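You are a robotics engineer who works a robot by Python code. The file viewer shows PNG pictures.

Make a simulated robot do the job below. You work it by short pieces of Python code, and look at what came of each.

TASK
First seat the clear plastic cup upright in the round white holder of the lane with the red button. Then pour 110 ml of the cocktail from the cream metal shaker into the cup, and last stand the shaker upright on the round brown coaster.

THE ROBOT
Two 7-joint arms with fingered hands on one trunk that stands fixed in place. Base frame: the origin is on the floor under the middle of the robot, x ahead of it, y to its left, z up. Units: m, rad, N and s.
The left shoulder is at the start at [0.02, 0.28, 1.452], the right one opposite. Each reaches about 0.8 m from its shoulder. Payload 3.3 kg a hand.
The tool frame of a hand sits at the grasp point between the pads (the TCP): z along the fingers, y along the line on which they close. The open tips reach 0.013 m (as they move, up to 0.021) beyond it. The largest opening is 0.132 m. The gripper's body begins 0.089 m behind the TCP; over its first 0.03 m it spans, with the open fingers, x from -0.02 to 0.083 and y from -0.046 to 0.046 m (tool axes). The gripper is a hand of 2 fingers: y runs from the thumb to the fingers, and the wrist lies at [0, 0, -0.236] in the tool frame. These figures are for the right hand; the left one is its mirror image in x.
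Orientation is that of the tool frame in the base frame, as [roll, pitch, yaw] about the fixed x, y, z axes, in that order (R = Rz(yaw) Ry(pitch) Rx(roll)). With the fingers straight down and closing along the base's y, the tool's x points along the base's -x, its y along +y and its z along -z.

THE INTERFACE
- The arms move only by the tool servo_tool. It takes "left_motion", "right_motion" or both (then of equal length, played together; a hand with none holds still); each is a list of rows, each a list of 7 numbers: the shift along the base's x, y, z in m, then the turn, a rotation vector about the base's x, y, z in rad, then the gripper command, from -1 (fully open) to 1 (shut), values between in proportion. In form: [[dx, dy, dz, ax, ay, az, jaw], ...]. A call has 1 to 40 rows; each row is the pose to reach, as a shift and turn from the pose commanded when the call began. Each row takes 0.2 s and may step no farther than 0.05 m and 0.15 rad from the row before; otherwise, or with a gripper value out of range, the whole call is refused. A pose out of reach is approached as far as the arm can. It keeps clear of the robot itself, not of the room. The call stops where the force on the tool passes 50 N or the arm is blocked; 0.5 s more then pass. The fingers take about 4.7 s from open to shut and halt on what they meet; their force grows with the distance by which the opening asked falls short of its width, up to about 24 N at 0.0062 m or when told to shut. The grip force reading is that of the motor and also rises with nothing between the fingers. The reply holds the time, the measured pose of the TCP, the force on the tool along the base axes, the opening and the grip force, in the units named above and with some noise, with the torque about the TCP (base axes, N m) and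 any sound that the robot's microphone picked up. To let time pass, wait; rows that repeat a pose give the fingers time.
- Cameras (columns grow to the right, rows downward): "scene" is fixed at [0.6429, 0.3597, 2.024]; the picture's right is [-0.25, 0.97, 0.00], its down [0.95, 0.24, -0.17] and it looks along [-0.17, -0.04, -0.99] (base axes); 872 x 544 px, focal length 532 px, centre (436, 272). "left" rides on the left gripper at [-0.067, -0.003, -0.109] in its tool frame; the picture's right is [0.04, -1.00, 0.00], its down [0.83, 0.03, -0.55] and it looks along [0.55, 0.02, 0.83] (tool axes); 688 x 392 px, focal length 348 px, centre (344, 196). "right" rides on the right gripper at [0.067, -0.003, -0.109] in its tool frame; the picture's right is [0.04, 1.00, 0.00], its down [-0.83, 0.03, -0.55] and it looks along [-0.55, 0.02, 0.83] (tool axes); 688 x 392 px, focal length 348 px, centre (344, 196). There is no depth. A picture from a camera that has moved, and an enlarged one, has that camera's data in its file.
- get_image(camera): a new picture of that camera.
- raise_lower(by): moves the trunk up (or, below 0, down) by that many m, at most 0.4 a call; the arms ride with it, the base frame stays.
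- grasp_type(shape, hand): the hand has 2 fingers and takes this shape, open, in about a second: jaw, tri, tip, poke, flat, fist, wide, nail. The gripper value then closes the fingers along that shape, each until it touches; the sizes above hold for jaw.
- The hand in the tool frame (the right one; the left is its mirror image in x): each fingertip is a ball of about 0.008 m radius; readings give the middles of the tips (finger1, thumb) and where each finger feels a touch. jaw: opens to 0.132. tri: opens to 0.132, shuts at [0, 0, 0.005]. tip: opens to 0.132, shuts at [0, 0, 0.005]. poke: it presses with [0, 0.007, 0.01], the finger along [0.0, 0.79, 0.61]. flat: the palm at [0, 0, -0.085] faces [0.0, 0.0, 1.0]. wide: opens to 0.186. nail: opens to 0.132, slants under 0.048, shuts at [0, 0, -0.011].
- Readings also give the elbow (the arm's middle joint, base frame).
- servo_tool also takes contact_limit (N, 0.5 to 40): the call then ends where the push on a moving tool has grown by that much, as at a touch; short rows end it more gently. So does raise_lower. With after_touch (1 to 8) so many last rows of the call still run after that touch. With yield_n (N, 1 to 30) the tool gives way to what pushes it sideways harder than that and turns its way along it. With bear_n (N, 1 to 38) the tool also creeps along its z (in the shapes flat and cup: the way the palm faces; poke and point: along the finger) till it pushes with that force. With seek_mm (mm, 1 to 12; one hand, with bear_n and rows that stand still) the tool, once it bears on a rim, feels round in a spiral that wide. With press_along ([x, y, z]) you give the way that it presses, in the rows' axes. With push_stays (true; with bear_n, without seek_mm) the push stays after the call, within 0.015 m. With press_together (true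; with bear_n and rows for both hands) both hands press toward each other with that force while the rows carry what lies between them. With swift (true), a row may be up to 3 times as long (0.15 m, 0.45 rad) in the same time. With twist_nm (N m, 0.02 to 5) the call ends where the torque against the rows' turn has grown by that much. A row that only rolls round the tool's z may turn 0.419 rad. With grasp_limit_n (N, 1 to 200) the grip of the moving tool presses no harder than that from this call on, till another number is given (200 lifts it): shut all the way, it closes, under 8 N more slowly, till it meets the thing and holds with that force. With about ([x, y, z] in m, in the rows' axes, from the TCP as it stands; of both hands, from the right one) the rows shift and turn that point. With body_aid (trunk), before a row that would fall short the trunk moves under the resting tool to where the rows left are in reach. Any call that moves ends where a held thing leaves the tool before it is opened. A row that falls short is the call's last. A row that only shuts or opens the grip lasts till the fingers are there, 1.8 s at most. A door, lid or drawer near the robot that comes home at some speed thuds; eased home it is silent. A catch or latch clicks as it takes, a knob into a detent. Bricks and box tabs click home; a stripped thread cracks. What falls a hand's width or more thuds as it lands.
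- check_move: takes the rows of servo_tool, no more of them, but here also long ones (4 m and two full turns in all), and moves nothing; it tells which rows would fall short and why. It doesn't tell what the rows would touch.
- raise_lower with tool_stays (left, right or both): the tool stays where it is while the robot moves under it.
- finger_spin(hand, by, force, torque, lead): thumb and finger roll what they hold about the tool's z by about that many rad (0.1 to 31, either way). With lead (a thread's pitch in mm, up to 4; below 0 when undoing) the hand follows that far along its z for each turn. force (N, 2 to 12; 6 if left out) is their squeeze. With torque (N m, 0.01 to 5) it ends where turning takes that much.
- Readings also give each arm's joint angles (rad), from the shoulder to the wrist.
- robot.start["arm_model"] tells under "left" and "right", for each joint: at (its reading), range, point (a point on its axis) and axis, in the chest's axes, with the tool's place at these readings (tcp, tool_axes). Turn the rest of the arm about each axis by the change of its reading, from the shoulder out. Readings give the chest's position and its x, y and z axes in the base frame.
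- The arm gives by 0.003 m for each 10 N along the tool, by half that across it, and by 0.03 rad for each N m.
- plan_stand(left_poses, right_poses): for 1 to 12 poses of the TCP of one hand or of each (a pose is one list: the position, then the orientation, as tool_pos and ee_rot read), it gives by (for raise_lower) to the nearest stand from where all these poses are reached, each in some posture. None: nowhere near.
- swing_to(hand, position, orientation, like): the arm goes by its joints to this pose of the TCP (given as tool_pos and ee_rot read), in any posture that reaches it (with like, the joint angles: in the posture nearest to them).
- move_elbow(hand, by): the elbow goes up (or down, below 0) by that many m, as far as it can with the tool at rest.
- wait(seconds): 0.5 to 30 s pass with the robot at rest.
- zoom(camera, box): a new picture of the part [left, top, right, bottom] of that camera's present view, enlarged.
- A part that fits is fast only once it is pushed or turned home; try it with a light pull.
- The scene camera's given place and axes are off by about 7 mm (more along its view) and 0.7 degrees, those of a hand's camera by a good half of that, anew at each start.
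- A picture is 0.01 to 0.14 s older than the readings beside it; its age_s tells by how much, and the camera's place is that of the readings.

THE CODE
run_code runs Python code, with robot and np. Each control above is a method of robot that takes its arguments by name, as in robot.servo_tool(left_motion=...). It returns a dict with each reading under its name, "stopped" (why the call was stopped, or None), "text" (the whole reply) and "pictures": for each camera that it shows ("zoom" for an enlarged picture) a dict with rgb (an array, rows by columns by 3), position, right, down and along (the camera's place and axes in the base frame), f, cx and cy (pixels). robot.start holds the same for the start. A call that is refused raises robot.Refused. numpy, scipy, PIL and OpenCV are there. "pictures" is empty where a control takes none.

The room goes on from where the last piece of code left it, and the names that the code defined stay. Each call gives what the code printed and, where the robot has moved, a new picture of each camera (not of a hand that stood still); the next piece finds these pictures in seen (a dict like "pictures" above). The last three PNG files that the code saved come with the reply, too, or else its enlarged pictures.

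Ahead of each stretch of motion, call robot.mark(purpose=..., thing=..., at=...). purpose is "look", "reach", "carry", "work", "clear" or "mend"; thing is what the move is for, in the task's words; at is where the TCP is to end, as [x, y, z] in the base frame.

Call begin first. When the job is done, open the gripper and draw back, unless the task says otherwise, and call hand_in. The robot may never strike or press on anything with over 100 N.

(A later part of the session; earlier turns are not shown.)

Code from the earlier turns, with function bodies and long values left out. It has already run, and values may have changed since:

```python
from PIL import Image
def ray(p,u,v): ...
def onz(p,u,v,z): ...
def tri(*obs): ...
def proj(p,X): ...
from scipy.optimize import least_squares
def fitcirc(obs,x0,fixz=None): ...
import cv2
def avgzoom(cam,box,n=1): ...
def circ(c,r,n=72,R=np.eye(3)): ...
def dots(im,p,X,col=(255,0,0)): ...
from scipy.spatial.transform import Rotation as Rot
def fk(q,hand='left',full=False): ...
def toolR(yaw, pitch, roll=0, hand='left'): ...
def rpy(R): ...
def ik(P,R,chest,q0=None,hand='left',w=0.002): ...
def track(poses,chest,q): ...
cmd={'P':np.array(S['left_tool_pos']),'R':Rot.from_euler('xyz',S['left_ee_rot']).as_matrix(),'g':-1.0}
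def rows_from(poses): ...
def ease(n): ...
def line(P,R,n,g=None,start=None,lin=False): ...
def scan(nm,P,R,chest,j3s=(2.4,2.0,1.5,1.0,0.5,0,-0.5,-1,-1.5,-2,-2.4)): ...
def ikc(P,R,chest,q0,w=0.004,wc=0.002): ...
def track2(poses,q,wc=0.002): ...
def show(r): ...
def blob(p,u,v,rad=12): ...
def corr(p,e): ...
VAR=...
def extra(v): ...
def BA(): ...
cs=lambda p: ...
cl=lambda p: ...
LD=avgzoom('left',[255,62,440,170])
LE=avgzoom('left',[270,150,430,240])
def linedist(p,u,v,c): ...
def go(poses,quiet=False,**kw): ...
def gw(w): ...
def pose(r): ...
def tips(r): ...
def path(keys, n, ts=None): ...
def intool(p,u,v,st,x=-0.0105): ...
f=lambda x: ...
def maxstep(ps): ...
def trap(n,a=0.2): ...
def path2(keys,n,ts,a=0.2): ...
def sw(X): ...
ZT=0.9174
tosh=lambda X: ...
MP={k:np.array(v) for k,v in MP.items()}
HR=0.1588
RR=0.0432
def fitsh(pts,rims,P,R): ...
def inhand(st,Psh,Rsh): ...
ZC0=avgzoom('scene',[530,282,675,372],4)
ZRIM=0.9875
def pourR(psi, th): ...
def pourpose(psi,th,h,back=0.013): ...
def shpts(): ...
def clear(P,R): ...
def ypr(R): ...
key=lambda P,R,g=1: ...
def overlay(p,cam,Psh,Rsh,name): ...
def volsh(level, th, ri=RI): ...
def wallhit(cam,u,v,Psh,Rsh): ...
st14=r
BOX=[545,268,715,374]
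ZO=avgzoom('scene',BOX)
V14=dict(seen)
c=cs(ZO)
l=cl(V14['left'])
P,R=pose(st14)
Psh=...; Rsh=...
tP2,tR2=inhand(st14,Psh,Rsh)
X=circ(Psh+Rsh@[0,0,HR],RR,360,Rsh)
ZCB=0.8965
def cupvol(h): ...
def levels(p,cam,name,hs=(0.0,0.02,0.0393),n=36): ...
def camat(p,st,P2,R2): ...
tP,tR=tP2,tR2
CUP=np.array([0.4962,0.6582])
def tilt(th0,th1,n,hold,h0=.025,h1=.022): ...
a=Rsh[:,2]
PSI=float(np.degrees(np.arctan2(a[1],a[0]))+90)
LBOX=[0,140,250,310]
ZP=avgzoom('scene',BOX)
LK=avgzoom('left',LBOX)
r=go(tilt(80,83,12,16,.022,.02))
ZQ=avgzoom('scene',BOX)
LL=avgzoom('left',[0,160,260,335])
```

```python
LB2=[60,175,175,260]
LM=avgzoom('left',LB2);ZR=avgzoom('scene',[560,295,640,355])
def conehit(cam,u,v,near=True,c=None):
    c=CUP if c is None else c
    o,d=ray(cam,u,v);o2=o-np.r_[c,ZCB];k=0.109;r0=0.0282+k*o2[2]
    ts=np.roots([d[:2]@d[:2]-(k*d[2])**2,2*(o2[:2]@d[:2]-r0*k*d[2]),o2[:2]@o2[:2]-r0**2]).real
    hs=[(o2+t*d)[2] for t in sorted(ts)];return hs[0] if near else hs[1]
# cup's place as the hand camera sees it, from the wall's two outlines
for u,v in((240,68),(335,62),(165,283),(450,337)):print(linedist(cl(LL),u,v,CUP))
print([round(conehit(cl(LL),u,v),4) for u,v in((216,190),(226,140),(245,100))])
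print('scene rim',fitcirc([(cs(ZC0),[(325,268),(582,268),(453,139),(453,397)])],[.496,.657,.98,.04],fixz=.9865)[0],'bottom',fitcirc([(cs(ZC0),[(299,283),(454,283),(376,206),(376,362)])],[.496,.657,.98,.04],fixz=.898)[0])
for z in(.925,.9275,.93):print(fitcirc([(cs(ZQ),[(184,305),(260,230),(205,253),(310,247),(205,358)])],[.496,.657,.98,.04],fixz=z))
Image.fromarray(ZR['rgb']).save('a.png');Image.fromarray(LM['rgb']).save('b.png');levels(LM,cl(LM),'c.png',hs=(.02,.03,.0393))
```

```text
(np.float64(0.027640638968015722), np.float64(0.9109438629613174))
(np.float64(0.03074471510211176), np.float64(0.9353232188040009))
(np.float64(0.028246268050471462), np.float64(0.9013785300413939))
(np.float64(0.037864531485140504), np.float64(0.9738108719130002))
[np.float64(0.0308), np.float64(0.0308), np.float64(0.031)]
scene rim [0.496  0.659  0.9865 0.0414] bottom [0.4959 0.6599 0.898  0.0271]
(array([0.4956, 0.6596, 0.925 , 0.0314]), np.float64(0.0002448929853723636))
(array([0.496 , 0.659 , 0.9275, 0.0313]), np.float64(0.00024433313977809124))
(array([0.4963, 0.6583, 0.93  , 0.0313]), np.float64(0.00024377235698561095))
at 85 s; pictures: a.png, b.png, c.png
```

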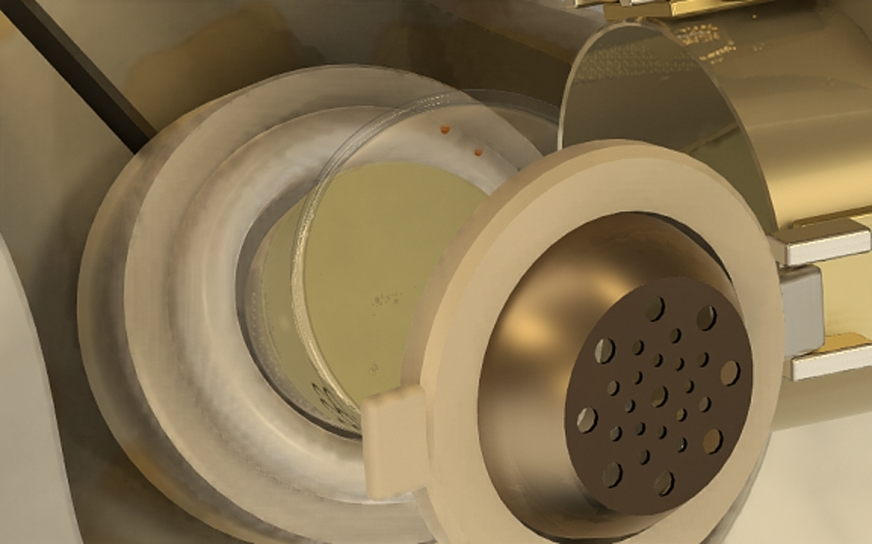

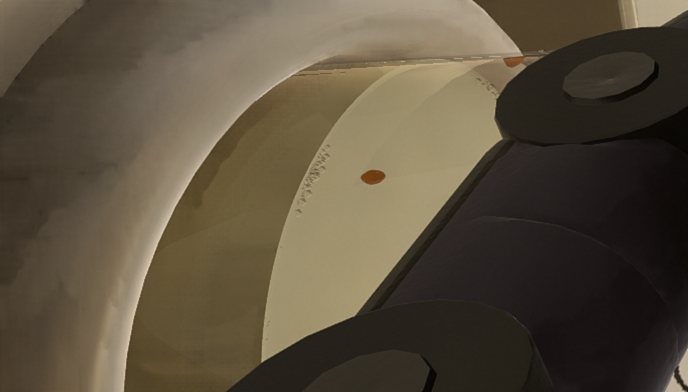

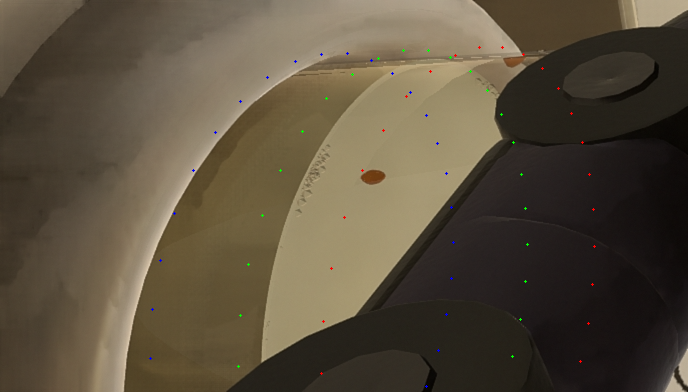

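```python
LN=avgzoom('left',[160,255,275,330])
def raycirc(cam,u,v,c,r):
    X=onz(cam,u,v,c[2]);o,d=ray(cam,u,v);return np.sign(np.hypot(*(X[:2]-c[:2]))-r)*np.linalg.norm(np.cross(circ(c,r,2000)-o,d),axis=1).min()
def fitlevel(surf,walls,wprior=0.15):
    def res(x):
        o=[]
        for cam,pts in surf:o+=[raycirc(cam,u,v,np.r_[x[:2],ZCB+x[2]],0.0280+.109*x[2]) for u,v in pts]
        for cam,pts in walls:
            for u,v in pts:
                dd,z=linedist(cam,u,v,x[:2]);o.append(dd-(.0288+.109*(z-ZCB)))
        return np.r_[o,wprior*(x[:2]-CUP)]
    s=least_squares(res,[*CUP,.03],diff_step=1e-4);print(s.x,'res',np.round(s.fun*1000,1),'ml',round(cupvol(s.x[2]),1));return s.x
x=fitlevel([(cl(LM),[(262,350),(266,290),(290,210),(328,138),(362,94),(480,68),(497,90)])],[(cl(LL),[(240,68),(335,62),(165,283),(450,337)])])
im=np.ascontiguousarray(LN['rgb'].copy());dots(im,cl(LN),circ([x[0],x[1],.9865],.0397,90));Image.fromarray(im).save('a.png')
im=np.ascontiguousarray(LD['rgb'].copy());dots(im,cl(LD),circ([*VAR['rim'][:2],ZT+.09],.0397,90));Image.fromarray(im).save('b.png')
im=np.ascontiguousarray(LE['rgb'].copy());dots(im,cl(LE),circ([*VAR['rim'][:2],ZT+.09],.0397,90));dots(im,cl(LE),circ([*VAR['rim'][:2],ZT+.0015],.0277,40));Image.fromarray(im).save('c.png')
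for z in(.9275,.93):print(fitcirc([(cs(ZR),[(262,290),(390,162),(303,196),(475,190),(295,378)])],[.496,.657,.98,.04],fixz=z))
```

```text
[0.4997 0.6564 0.0303] res [ 0.2  0.4  0.2  0.   0.2  1.   0.3 -1.2 -0.7 -1.1  0.6  0.5 -0.3] ml 81.3
(array([0.4954, 0.6575, 0.9275, 0.0303]), np.float64(0.00016951787732032847))
(array([0.4958, 0.6569, 0.93  , 0.0302]), np.float64(0.00016913266703303884))
at 85 s; pictures: a.png, b.png, c.png
```

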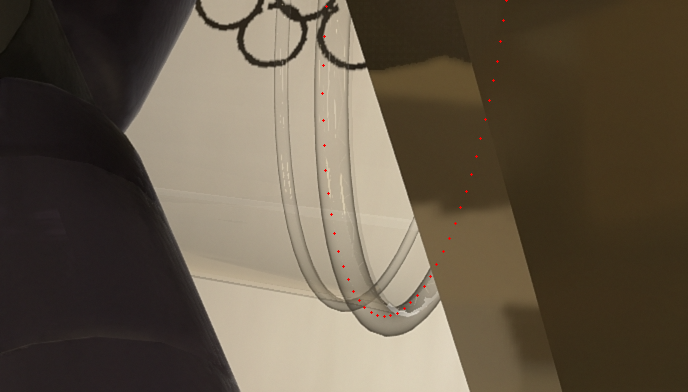

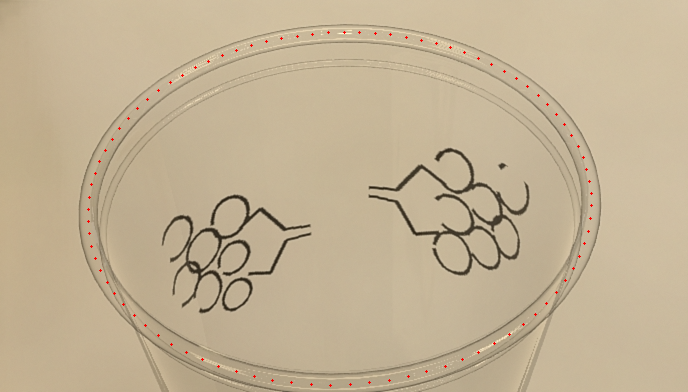

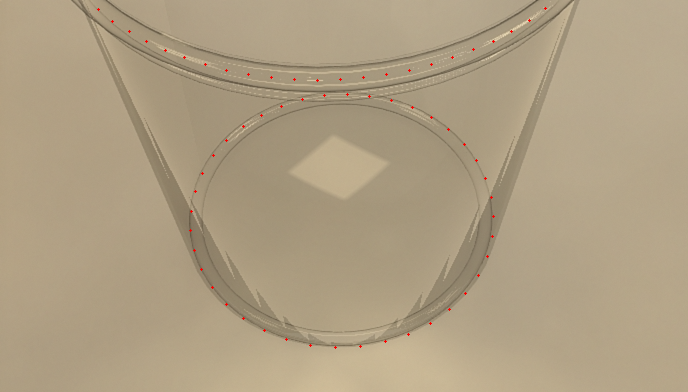

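```python
def fitlevel2(surf,walls,rims,wprior=0.1):
    def res(x):
        o=[];zb=ZCB+x[3]
        for cam,pts in surf:o+=[raycirc(cam,u,v,np.r_[x[:2],zb+x[2]],x[4]) for u,v in pts]
        for cam,pts in rims:o+=[raycirc(cam,u,v,np.r_[x[:2],zb+.09],.0397) for u,v in pts]
        for cam,pts in walls:
            for u,v in pts:
                dd,z=linedist(cam,u,v,x[:2]);o.append(dd-(.0288+.109*(z-zb)))
        return np.r_[o,wprior*(x[:2]-CUP),wprior*x[3]]
    def jac(x):
        r0=res(x);return np.array([(res(x+1e-4*e)-r0)/1e-4 for e in np.eye(5)]).T
    s=least_squares(res,[*CUP,.032,0,.031],jac=jac);print(s.x,'res',np.round(s.fun*1000,1),'ml',round(cupvol(s.x[2]),1));return s.x
def raycirc(cam,u,v,c,r):
    poly=proj(cam,circ(c,r,360)).astype(np.float32)
    return -cv2.pointPolygonTest(poly,(float(u),float(v)),True)/cam['f']*((c-cam['position'])@cam['along'])
x=fitlevel2([(cl(LM),[(262,350),(266,290),(290,210),(328,138),(362,94),(420,63),(480,68),(497,90)])],[(cl(LM),[(320,65),(520,52)]),(cl(LL),[(165,283)]),(cl(LN),[(195,276),(310,297)])],[(cl(LN),[(331,100),(336,200),(352,275),(390,324),(425,295)])])
for nm,p,pts in(('LE',LE,[(86,13),(573,13),(138,135),(535,135),(163,195),(513,195),(185,243),(497,243)]),):
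    im=np.clip((p['rgb'].astype(float)-130)*3+60,0,255).astype(np.uint8).copy()
    for u,v in pts:cv2.circle(im,(u,v),2,(255,0,0),-1)
    Image.fromarray(cv2.resize(im,None,fx=1.6,fy=1.6,interpolation=cv2.INTER_CUBIC)).save('a.png')
```

```text
[0.4992 0.6563 0.0299 0.0009 0.0319] res [ 0.   0.4  0.1 -0.2 -0.1 -0.4  0.5 -0.2 -0.   0.   0.1  0.6 -0.  -0.3
  0.2 -1.3  0.   0.3  0.3 -0.2  0.1] ml 79.9
at 85 s; pictures: a.png
```

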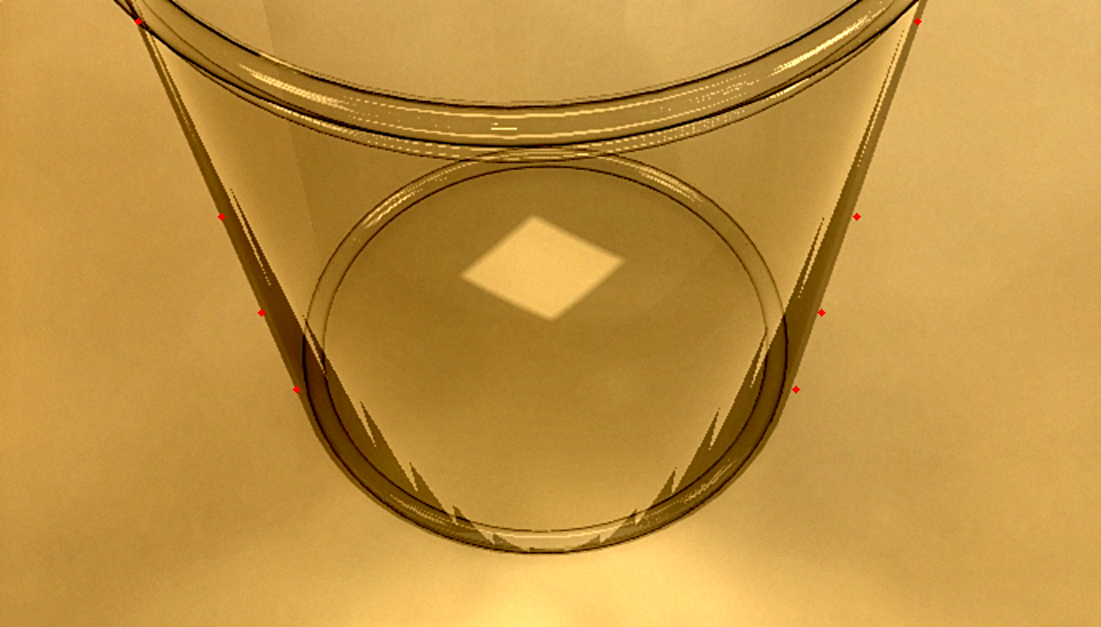

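```python
def cupvol(h): 
    hh=np.linspace(0.001,h,200);return np.trapezoid(np.pi*(0.0272+0.125*hh)**2,hh)*1e6
print({h:round(cupvol(h/1000)) for h in (15,30,32,38,39,40,41,42)})
r=go(tilt(83,85.2,10,18,.02,.02));st17=r
LO=avgzoom('left',LB2);LP=avgzoom('left',[160,255,275,330]);ZS=avgzoom('scene',[560,295,640,355])
```

```text
{15: 35, 30: 77, 32: 84, 38: 102, 39: 106, 40: 109, 41: 112, 42: 115}
t 91.0 stopped None
  left_tool_pos [0.425, 0.7027, 1.0509]
  left_ee_rot [-1.572, -0.087, -1.099]
  left_contact_force [0.4, 0.9, -4.7]
  left_mean force [0.09, -0.05, -4.89]
  left_torque [-0.11, -0.01, 0.01]
  left_width 0.0772
  left_grasp_force 23.8
  left_shape jaw
  left_fingertips [[0.0005, 0.0492, 0.0055], [-0.0001, -0.0451, 0.0049]]
  left_touch [[-0.0005, 0.0438, 0.0067], [-0.0003, -0.0403, 0.0044]]
  left_joint angles [0.466, 1.525, -1.504, 1.555, 1.065, -0.483, -1.518]
  left_elbow [0.0422, 0.5707, 1.2266]
  left joints allow a turn about the tool's z of [1.396, -4.538]
  chest position [0.0061, 0.0041, 1.2607]
["left joints allow a turn about the tool's z of: [1.396, -4.538]"]
at 91 s; pictures: scene, 142_zoom.png, 143_zoom.png, 144_zoom.png
```

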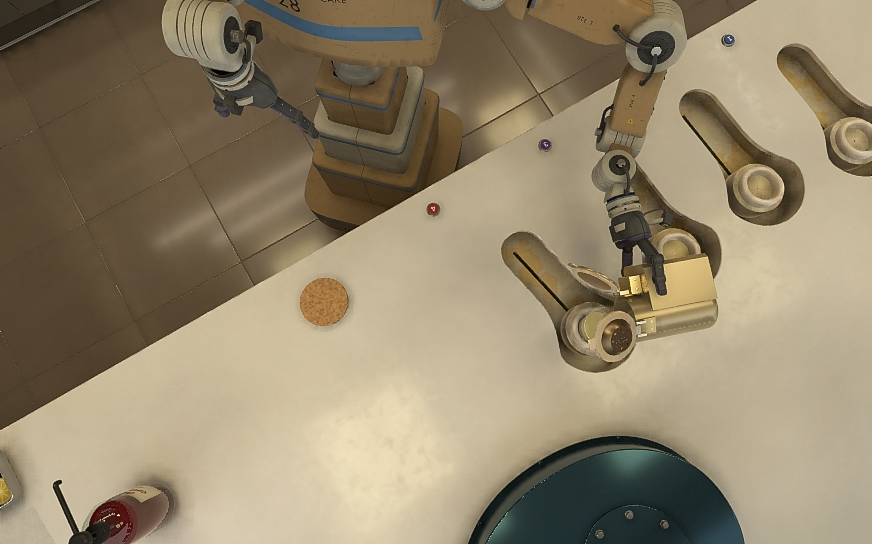

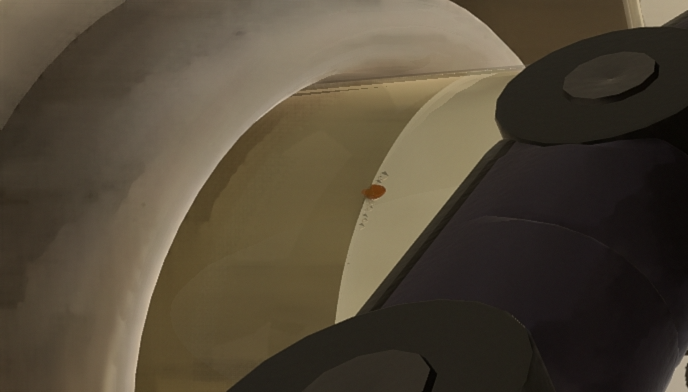

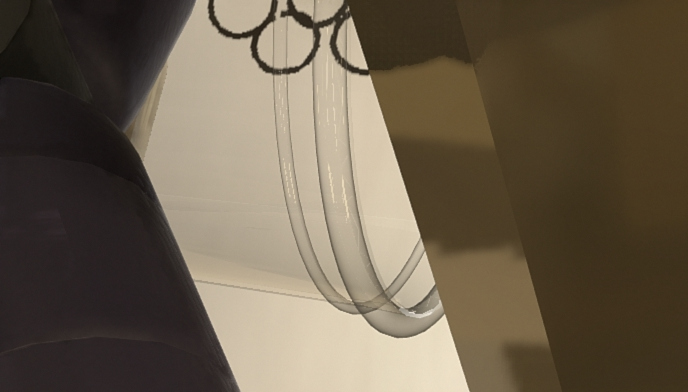

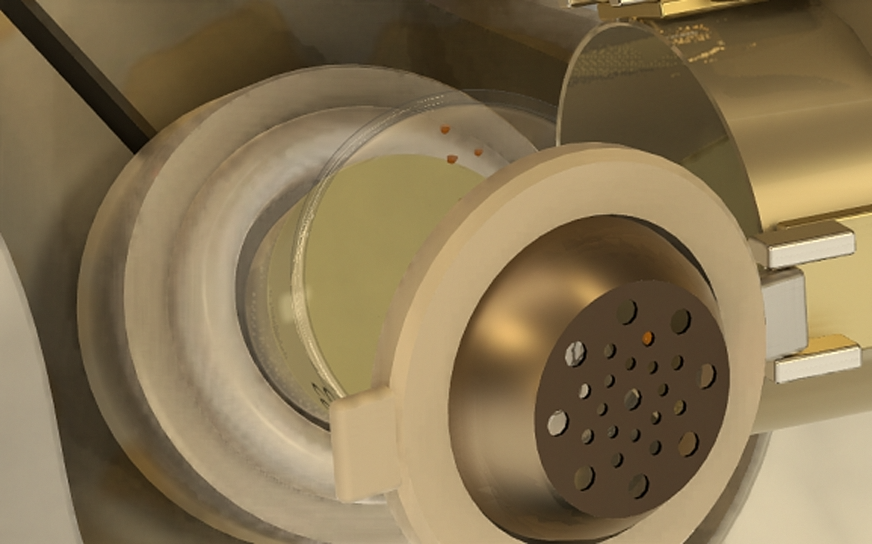

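```python
x=fitlevel2([(cl(LO),[(336,315),(345,255),(364,200),(395,142),(425,102),(470,76)]),(cl(LP),[(163,80),(153,122),(143,155)])],[(cl(LO),[(330,86),(515,66)]),(cl(LP),[(197,280),(320,299)])],[(cl(LP),[(331,100),(338,200),(358,275),(402,326),(432,305)])])
for z in(.9345,.937):print(fitcirc([(cs(ZS),[(268,290),(405,153),(320,184),(475,172),(300,375)])],[.496,.657,.98,.04],fixz=z))
w=robot.wait(seconds=4);print(w['left_mean force'],w['right_mean force'])
LO2=avgzoom('left',LB2)
```

```text
[0.5003 0.6557 0.0431 0.0024 0.0407] res [ 1.2  1.5  1.   0.1 -0.8 -3.3  0.2  0.5  0.8 -0.2  0.  -0.2 -0.  -0.5
  0.1  0.8 -0.7 -0.5  0.4 -0.3  0.2] ml 119.1
(array([0.4952, 0.6585, 0.9345, 0.0316]), np.float64(0.00039288712971258244))
(array([0.4956, 0.6578, 0.937 , 0.0315]), np.float64(0.0003919798991100787))
[0.12, -0.07, -4.9] [0.12, 0.01, -0.13]
at 96 s; pictures: scene, 147_zoom.png
```

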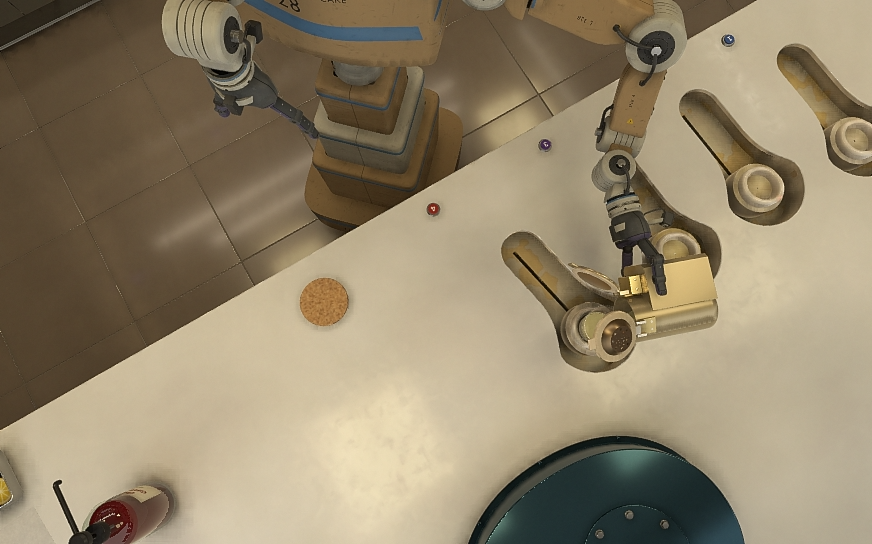

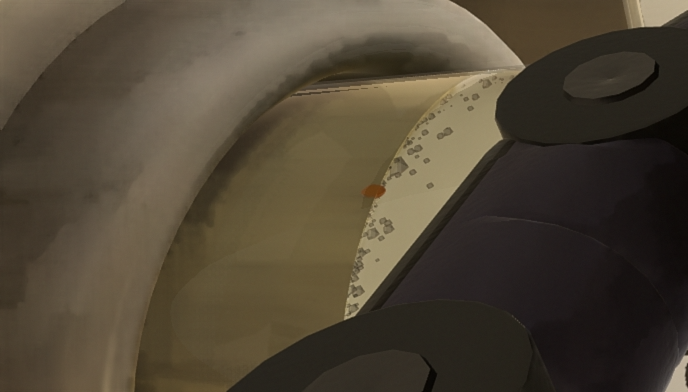

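```python
def fitlevel3(surf,walls,rims,wprior=0.1):
    def res(x):
        o=[];zb=ZCB+x[3]
        for cam,pts in surf:o+=[raycirc(cam,u,v,np.r_[x[:2],zb+x[2]],.0272+.125*x[2]) for u,v in pts]
        for cam,pts in rims:o+=[raycirc(cam,u,v,np.r_[x[:2],zb+.09],.0397) for u,v in pts]
        for cam,pts in walls:
            for u,v in pts:
                dd,z=linedist(cam,u,v,x[:2]);o.append(dd-(.0278+.125*(z-zb)))
        return np.r_[o,wprior*(x[:2]-CUP),wprior*x[3]]
    def jac(x):
        r0=res(x);return np.array([(res(x+1e-4*e)-r0)/1e-4 for e in np.eye(4)]).T
    s=least_squares(res,[*CUP,.035,0],jac=jac);print(s.x,'res',np.round(s.fun*1000,1),'ml',round(cupvol(s.x[2]),1));return s.x
Wl=[(cl(LO),[(330,86),(515,66)]),(cl(LP),[(197,280),(320,299)])];Rm=[(cl(LP),[(331,100),(338,200),(358,275),(402,326),(432,305)])]
fitlevel3([(cl(LM),[(262,350),(266,290),(290,210),(328,138),(362,94),(420,63),(480,68),(497,90)])],[(cl(LM),[(320,65),(520,52)]),(cl(LL),[(165,283)]),(cl(LN),[(195,276),(310,297)])],[(cl(LN),[(331,100),(336,200),(352,275),(390,324),(425,295)])])
fitlevel3([(cl(LO),[(336,315),(345,255),(364,200),(395,142),(425,102),(470,76)])],Wl,Rm)
x=fitlevel3([(cl(LO2),[(344,315),(353,258),(372,203),(400,145),(430,104),(475,77)])],Wl,Rm)
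```

```text
[0.4968 0.6574 0.0303 0.0016] res [ 0.2  0.5  0.1 -0.2 -0.  -0.3  0.7  0.1 -0.1 -0.   0.   0.5 -0.2 -0.4
 -0.2 -0.4 -0.2 -0.1  0.1 -0.1  0.2] ml 78.4
[0.4988 0.6569 0.0372 0.0029] res [-0.2  0.1 -0.  -0.1  0.2  0.1 -0.2  0.1  0.1  0.5 -0.1 -0.3  0.1 -0.3
 -0.3  0.3 -0.1  0.3] ml 99.8
[0.4989 0.6569 0.0382 0.0029] res [-0.1  0.1 -0.1  0.   0.3  0.  -0.2  0.1  0.1  0.5 -0.1 -0.3  0.1 -0.3
 -0.3  0.3 -0.1  0.3] ml 102.9
at 96 s; pictures: none, as the robot has not moved
```

```python
r=go(tilt(85.2,85.7,4,20,.02,.02));st18=r
LQ=avgzoom('left',LB2);LR=avgzoom('left',[160,255,275,330])
```

```text
t 100.7 stopped None
  left_tool_pos [0.4255, 0.7019, 1.053]
  left_ee_rot [-1.572, -0.071, -1.098]
  left_contact_force [0.4, -0.6, -4.5]
  left_mean force [-0.06, -0.1, -4.91]
  left_torque [-0.09, 0.03, 0.04]
  left_width 0.0772
  left_grasp_force 23.9
  left_shape jaw
  left_fingertips [[0.0005, 0.0492, 0.0055], [-0.0001, -0.0451, 0.0049]]
  left_touch [[0.0003, 0.0443, 0.0056], [-0.0005, -0.0404, 0.0047]]
  left_joint angles [0.468, 1.527, -1.503, 1.56, 1.066, -0.485, -1.536]
  left_elbow [0.0428, 0.569, 1.2287]
  left joints allow a turn about the tool's z of [1.396, -4.538]
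  chest position [0.006, 0.0041, 1.2607]
["left joints allow a turn about the tool's z of: [1.396, -4.538]"]
at 101 s; pictures: scene, 150_zoom.png, 151_zoom.png
```

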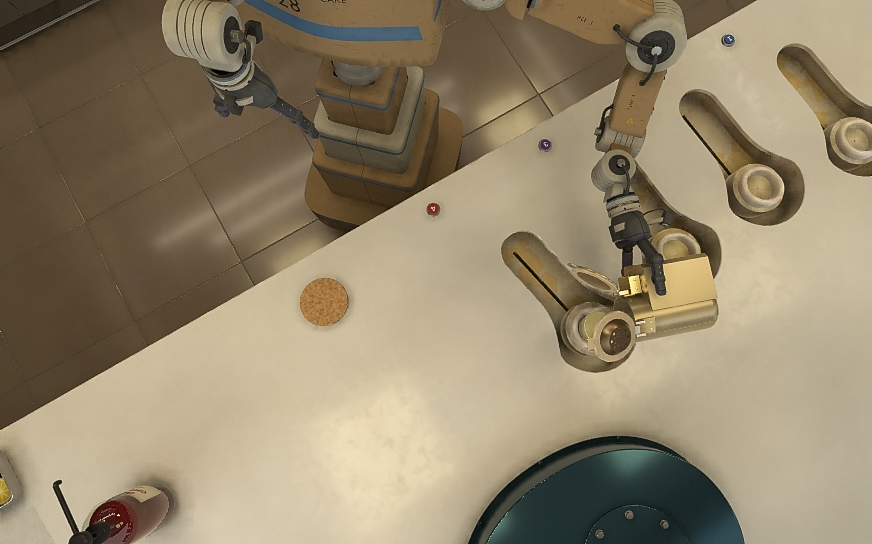

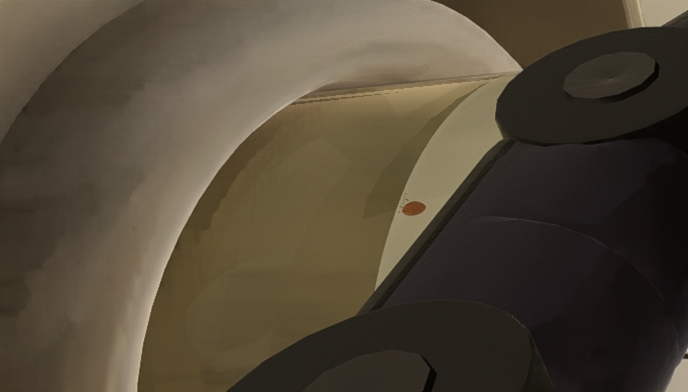

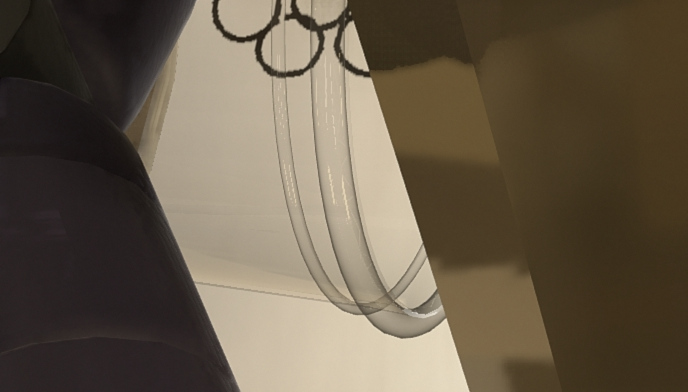

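```python
Pup=np.array([0.462,0.672,1.14]);Rup=pourR(20,0)[0]
keys=[key(cmd['P'],cmd['R']),key(*pourpose(PSI,72,.03)),key(*pourpose(PSI,55,.072)),key(*pourpose(PSI,32,.15)),key(Pup,Rup)]
ps=path2(keys,24,[0,.19,.39,.66,1],a=.25)
print(maxstep(ps),np.min([clear(P,R) for P,R,_ in ps],0))
robot.mark(purpose='work',thing='cream metal shaker',at=Pup.tolist())
r=go(ps);st19=r
x=fitlevel3([(cl(LQ),[(376,285),(386,240),(402,195),(425,147),(450,113),(480,87)])],[(cl(LQ),[(330,92),(510,72)]),(cl(LR),[(197,282),(320,299)])],[(cl(LR),[(329,100),(338,200),(359,275),(406,326),(436,307)])])
ZU=avgzoom('scene',[530,240,740,400])
```

```text
(np.float64(0.011788714415577054), 0.09219001315302718) [0.017 0.047]
t 105.9 stopped None
  left_tool_pos [0.462, 0.6717, 1.1406]
  left_ee_rot [-2.916, -1.552, 0.125]
  left_contact_force [-0.2, 0.1, -5.2]
  left_torque [-0.01, 0.04, 0.02]
  left_width 0.077
  left_grasp_force 24.4
  left_shape jaw
  left_fingertips [[0.0001, 0.0485, 0.0056], [0.0004, -0.0468, 0.0057]]
  left_touch [[0.0002, 0.0431, 0.0051], [0.0, -0.0414, 0.0054]]
  left_joint angles [0.688, 1.73, -1.386, 1.782, 0.705, -0.414, -0.016]
  left_elbow [0.0158, 0.5732, 1.2805]
  left joints allow a turn about the tool's z of [2.967, -2.967]
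  chest position [0.0061, 0.004, 1.2603]
["left joints allow a turn about the tool's z of: [2.967, -2.967]"]
[0.4974 0.6566 0.0413 0.0021] res [-0.1 -0.  -0.1  0.1  0.1  0.2 -0.1  0.1  0.1  0.5 -0.  -0.2 -0.  -0.2
 -0.4  0.1 -0.2  0.2] ml 113.2
at 106 s; pictures: scene, left, 154_zoom.png
```

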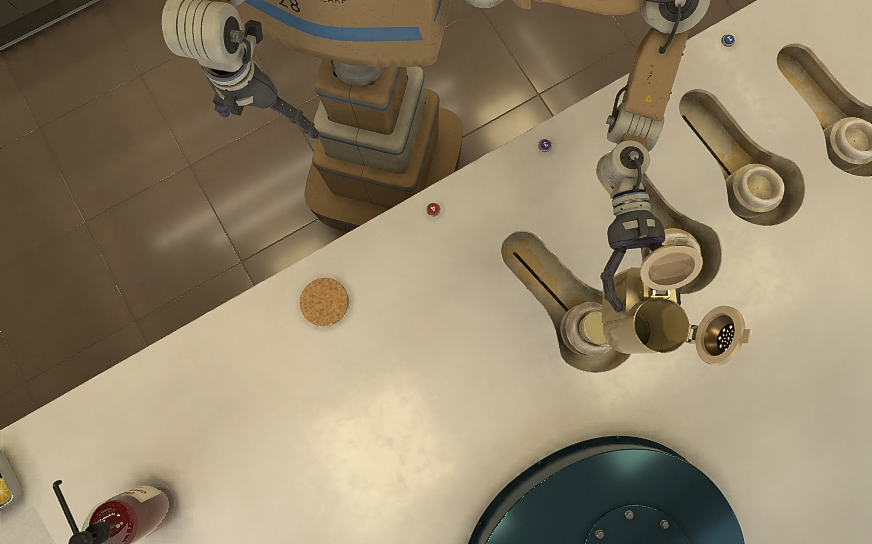

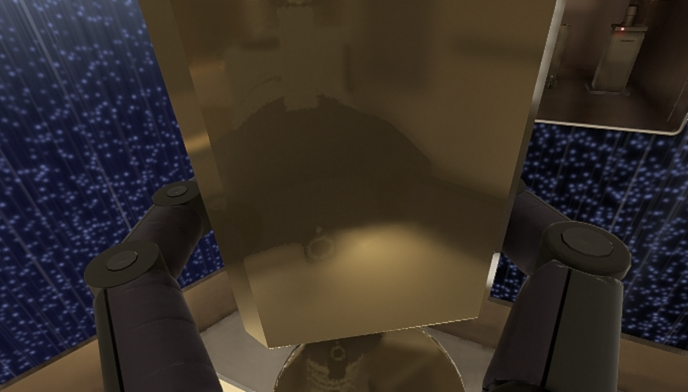

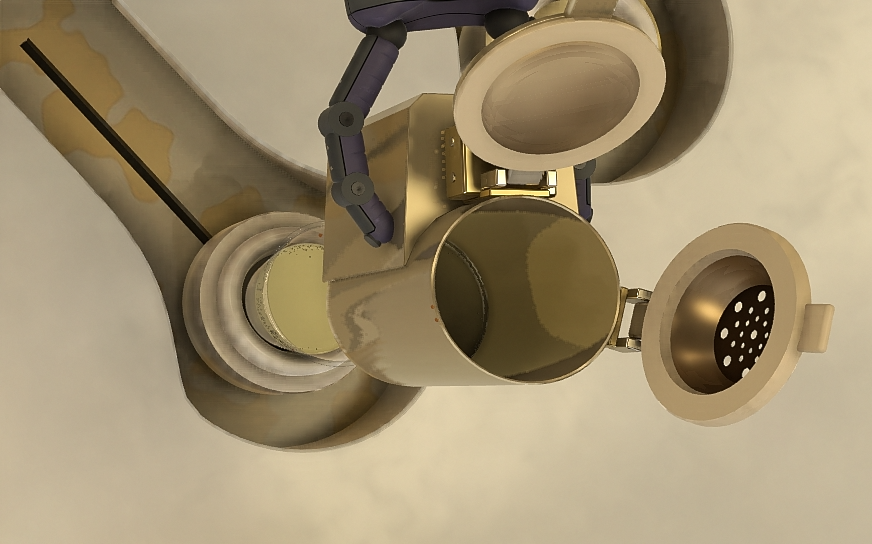

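```python
V19=dict(seen)
c=cs(ZU);l=cl(V19['left']);P,R=pose(st19)
Psh,Rsh=fitsh([('r0',c,404,266),('br0',c,323,282),('r2',c,423,93),('r1',l,246,330),('r2',l,268,347),('l2',l,479,317),('stab',c,831,329)],
  [(c,[(432,290),(622,290),(527,196),(527,385)])],P+R@tP,R@tR)
tP2,tR2=inhand(st19,Psh,Rsh)
print('tilt',np.degrees(np.arccos(Rsh[2,2])),tP2-tP,np.degrees(Rot.from_matrix(tR2@tR.T).as_rotvec()));print('tips in shaker',(tips(st19)-Psh)@Rsh)
tP,tR=tP2,tR2
COA=VAR['coa'][:3].copy()
Rk=pourR(-30,0)[0];Pk=COA-Rk@(tP+tR@[0.018,0,0]);print(Pk,ypr(Rk))
keys=[key(cmd['P'],cmd['R']),key([0.535,0.52,1.135],pourR(6,0)[0]),key([0.568,0.30,1.10],pourR(-16,0)[0]),key(Pk+[0.002,0.025,0.04],pourR(-29,0)[0]),key(Pk+[0,0,0.015],Rk)]
ps=path2(keys,30,[0,.27,.61,.9,1],a=.3)
print(maxstep(ps),np.min([clear(P,R) for P,R,_ in ps],0));t=robot.check_move(left_motion=rows_from(ps))['text'];print(t)
q=np.array(st19['left_joint angles']);chn=np.array(st19['chest position'])
for P,R,_ in ps:q,e=ikc(P,R,chn,q,wc=0.0003)
print(q,fk(q,full=True)[2]+chn)
```

```text
fit max res 0.0008
tilt 0.7697574988904606 [-0.0003 -0.0007 -0.0026] [-0.4415 -0.4855 -0.0859]
tips in shaker [[ 0.0292  0.0481  0.1039]
 [ 0.0409 -0.0465  0.1045]]
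[0.5634 0.1163 1.0269] [np.float64(-29.999050688892726), np.float64(0.28137555016293475), np.float64(180.19330582248222)]
(np.float64(0.03292439061742296), 0.05779835189874187) [0.046 0.02 ]
every row is in reach
left fingertips at the last pose, as now bent (base frame): [[0.543, 0.071, 1.042], [0.59, 0.153, 1.042]]
[ 0.7925  0.6612 -1.4135  1.7161  0.5211 -0.3114 -0.6712] [[0.0212 0.216  1.2616]
 [0.0212 0.282  1.2617]
 [0.0704 0.3358 1.2135]
 [0.2007 0.4391 1.0923]
 [0.3089 0.2829 1.0299]
 [0.3588 0.2344 1.0431]
 [0.4064 0.2069 1.0428]]
at 106 s; pictures: scene
```

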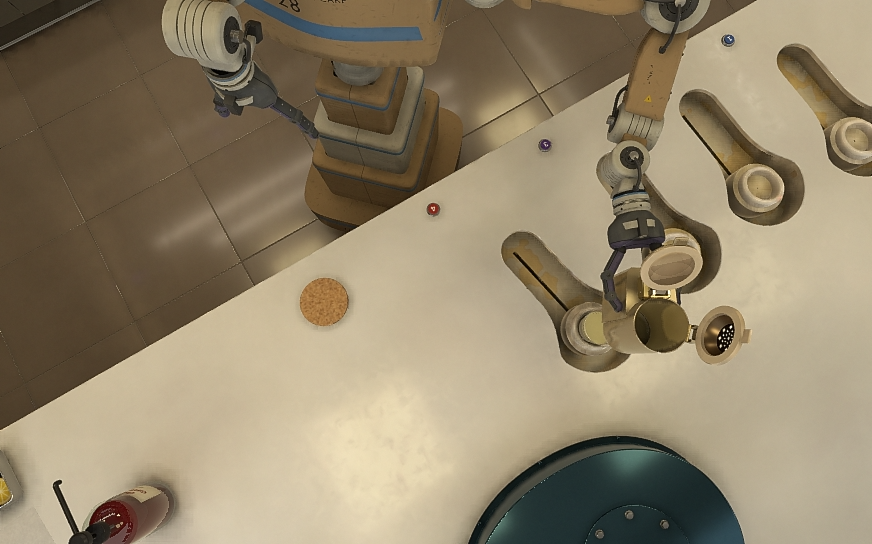

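```python
robot.mark(purpose='carry',thing='cream metal shaker',at=Pk.tolist())
r=go(ps);st20=r
ZV=avgzoom('scene',[255,215,455,370])
im=np.ascontiguousarray(ZV['rgb'].copy());P,R=pose(r)
dots(im,cs(ZV),circ(COA,.05,48),(0,255,0));dots(im,cs(ZV),circ(P+R@(tP+tR@[0,0,HR]),RR,48,R@tR));dots(im,cs(ZV),np.array([P+R@(tP+tR@v) for v in MP.values()]),(0,0,255));Image.fromarray(im).save('a.png')
ZW=avgzoom('scene',[530,282,675,372]);Image.fromarray(ZW['rgb']).save('b.png')
```

```text
t 112.6 stopped None
  left_tool_pos [0.5621, 0.1156, 1.0435]
  left_ee_rot [-2.466, -1.562, -1.198]
  left_contact_force [1.3, 0.2, -4.6]
  left_torque [0.04, 0.06, 0.01]
  left_width 0.077
  left_grasp_force 24.2
  left_shape jaw
  left_fingertips [[0.0001, 0.0485, 0.0056], [0.0004, -0.0468, 0.0057]]
  left_touch [[-0.0001, 0.0426, 0.0065], [0.0003, -0.0417, 0.0053]]
  left_joint angles [0.81, 0.674, -1.424, 1.754, 0.536, -0.335, -0.689]
  left_elbow [0.2042, 0.4392, 1.0921]
  left joints allow a turn about the tool's z of [2.793, -4.538]
  chest position [0.0066, 0.0035, 1.2604]
["left joints allow a turn about the tool's z of: [2.793, -4.538]"]
at 113 s; pictures: scene, left, a.png, b.png
```

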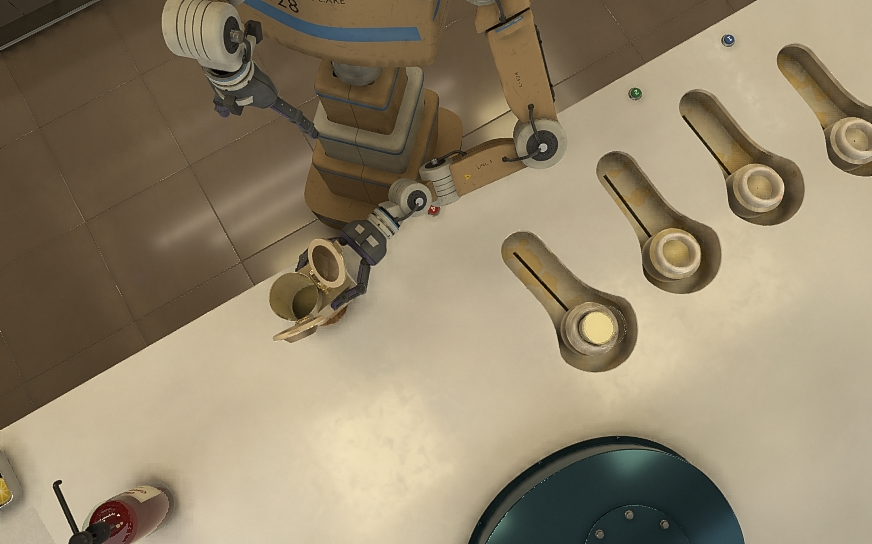

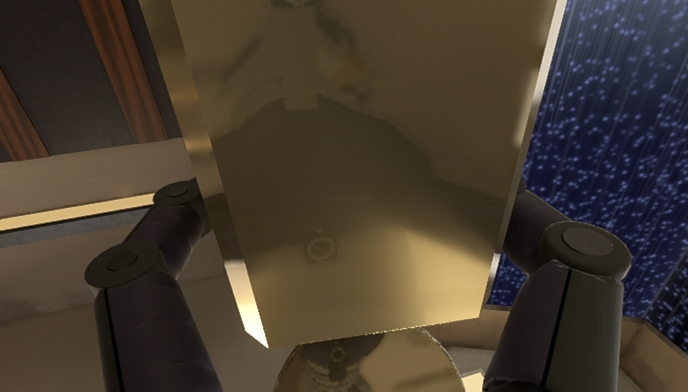

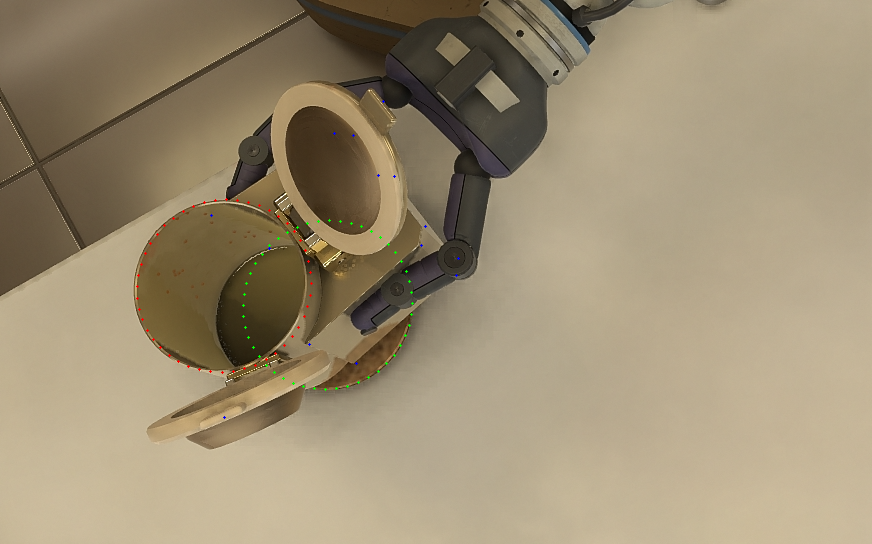

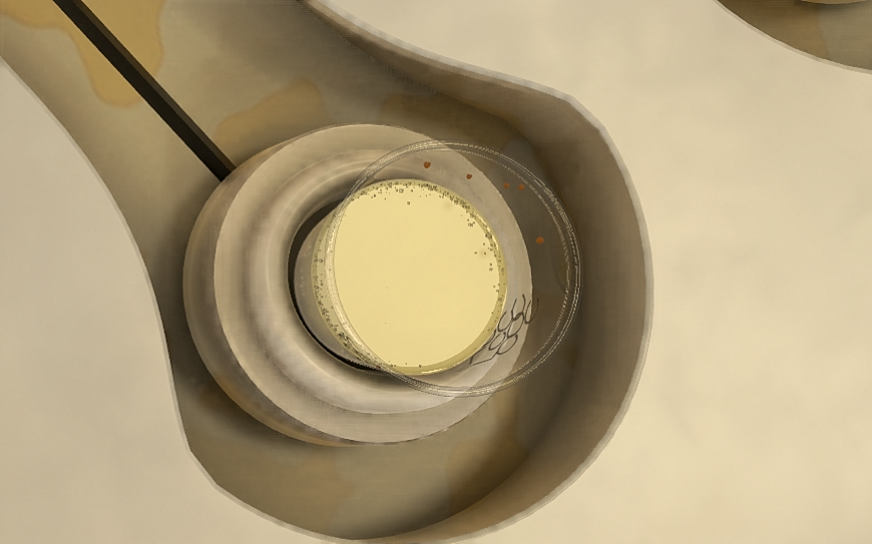

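```python
Pm=Pk+[0.001,0,0.004];Pe=Pk+[0.001,0,-0.008]
ps=line(Pm,Rk,3,lin=True)+line(Pe,Rk,10,start=(Pm,Rk,1.0),lin=True)
r=go(ps,contact_limit=4.0);st21=r
```

```text
t 114.8 stopped stopped in row 8 (left hand): the force on the tool changed by as much as was asked; the commanded pose now lies on the row's line, as far along as the tool got
  left_tool_pos [0.5638, 0.1161, 1.0307]
  left_ee_rot [-2.312, -1.561, -1.352]
  left_contact_force [0.2, 0.0, -0.6]
  left_torque [0.06, -0.01, 0.03]
  left_width 0.077
  left_grasp_force 23.7
  left_shape jaw
  left_fingertips [[0.0001, 0.0485, 0.0056], [0.0004, -0.0468, 0.0057]]
  left_touch [[-0.0001, 0.0429, 0.0057], [0.0007, -0.0414, 0.0053]]
  left_joint angles [0.789, 0.656, -1.428, 1.705, 0.55, -0.295, -0.693]
  left_elbow [0.2012, 0.4341, 1.086]
  left joints allow a turn about the tool's z of [2.793, -4.538]
  chest position [0.0063, 0.0033, 1.2604]
["left joints allow a turn about the tool's z of: [2.793, -4.538]", "stopped in row 8 (left hand): the force on the tool changed by as much as was asked; the commanded pose now lies on the row's line, as far along as the tool got"]
at 115 s; pictures: scene, left
```

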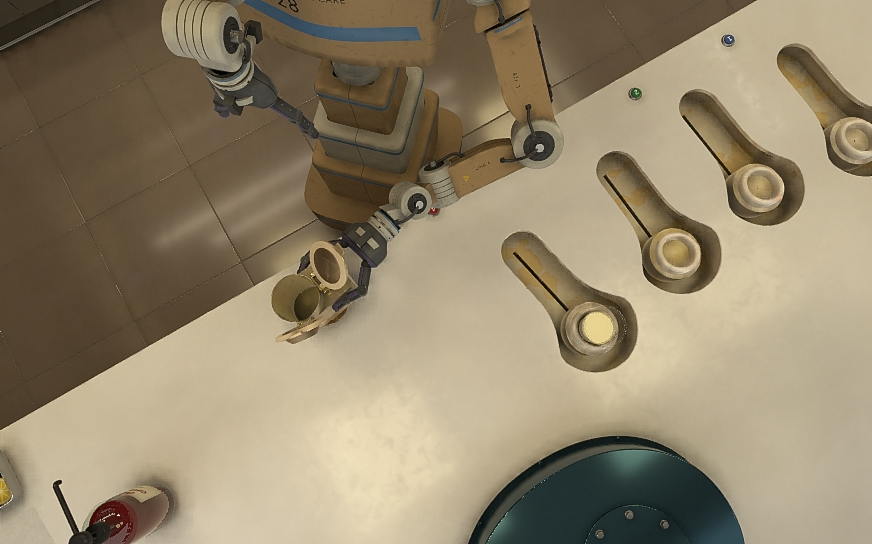

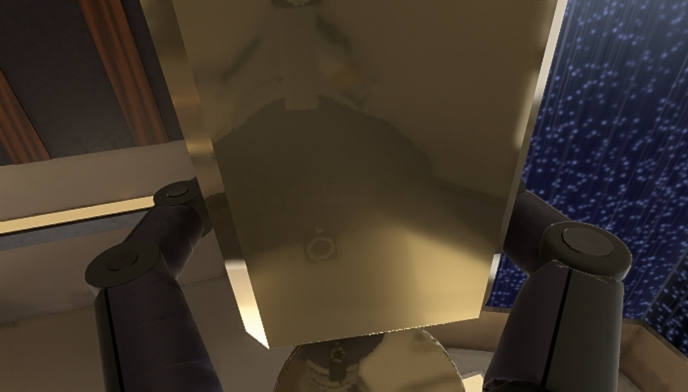

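```python
p0=cmd['P'].copy();R0=cmd['R'].copy();u=R0@tR[:,0];u[2]=0;u/=np.linalg.norm(u)
Pend=p0+0.145*u+[0,0,0.04]
keys=[key(p0,R0,gw(.118)),key(p0+0.07*u+[0,0,0.01],R0,-1),[*Pend,-30,8,180,-1]]
ps=[(p0,R0,gw(.118))]+path2(keys,14,[0,.5,1],a=.4)
t=robot.check_move(left_motion=rows_from(ps))['text'];print(t,maxstep(ps))
if t.startswith('every'):
    robot.mark(purpose='clear',thing='cream metal shaker',at=Pend.tolist())
    r=go(ps);st22=r
    ZX=avgzoom('scene',[255,215,455,370]);RX=avgzoom('right',[270,130,530,392]);ZY=avgzoom('scene',[420,190,720,400])
```

```text
every row is in reach
left fingertips at the last pose, as now bent (base frame): [[0.429, 0.159, 1.068], [0.475, 0.24, 1.068]] (np.float64(0.018433782666238553), 0.03079778740231396)
t 119.8 stopped None
  left_tool_pos [0.449, 0.2026, 1.0694]
  left_ee_rot [3.124, -1.438, -0.503]
  left_contact_force [0.0, 0.3, 0.2]
  left_torque [0.03, 0.01, 0.02]
  left_width 0.1318
  left_grasp_force 0.0
  left_shape jaw
  left_fingertips [[0.0003, 0.0741, 0.0049], [0.0, -0.0748, 0.0051]]
  left_joint angles [0.684, 1.176, -1.422, 2.328, 0.552, -0.452, -0.723]
  left_elbow [0.1135, 0.5387, 1.1563]
  left joints allow a turn about the tool's z of [2.269, -3.665]
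  chest position [0.0062, 0.0011, 1.2613]
["left joints allow a turn about the tool's z of: [2.269, -3.665]"]
at 120 s; pictures: scene, left, 166_zoom.png, 167_zoom.png, 168_zoom.png
```

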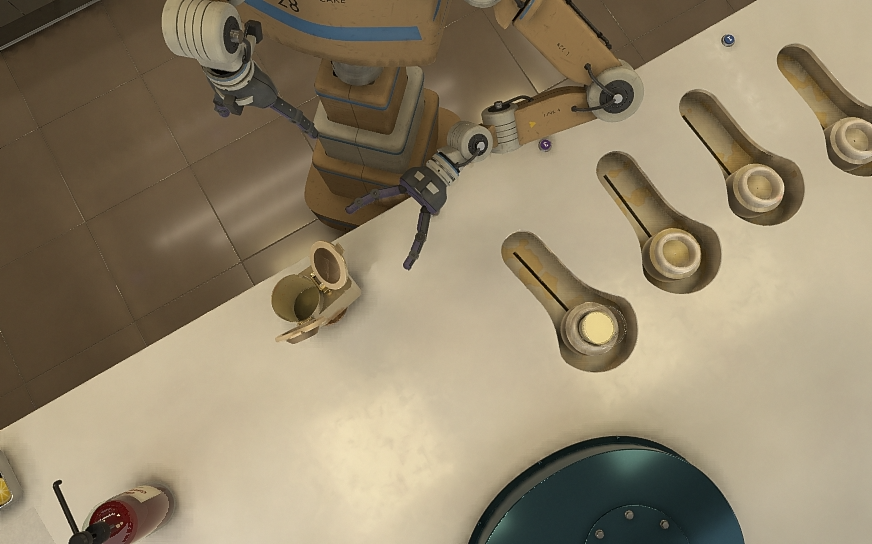

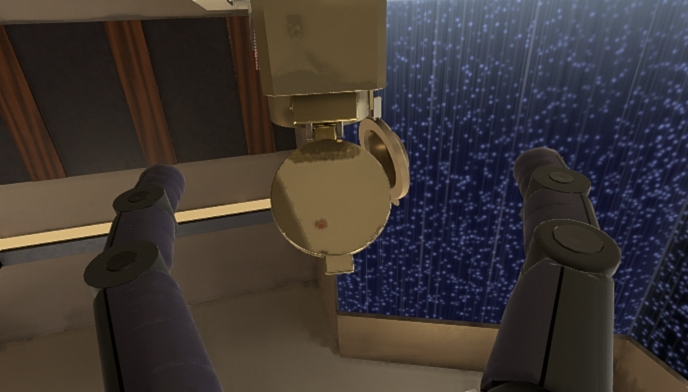

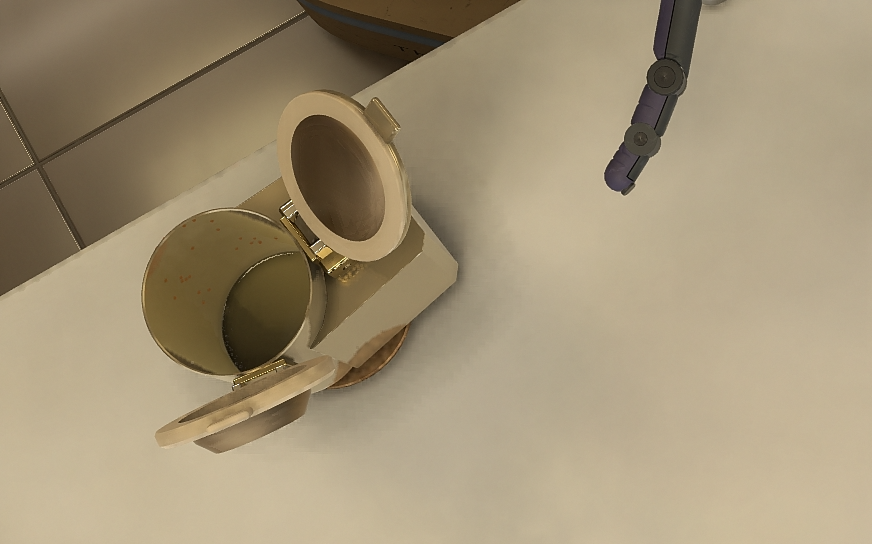

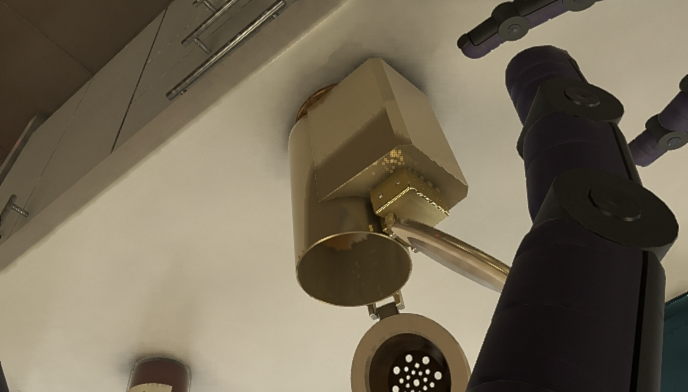

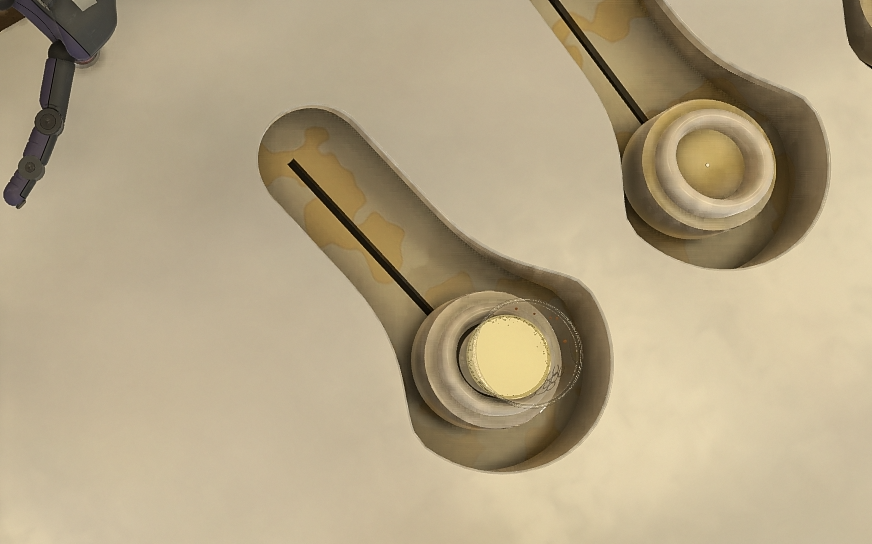

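Request:
hand_in()

```text
Handed in.
```

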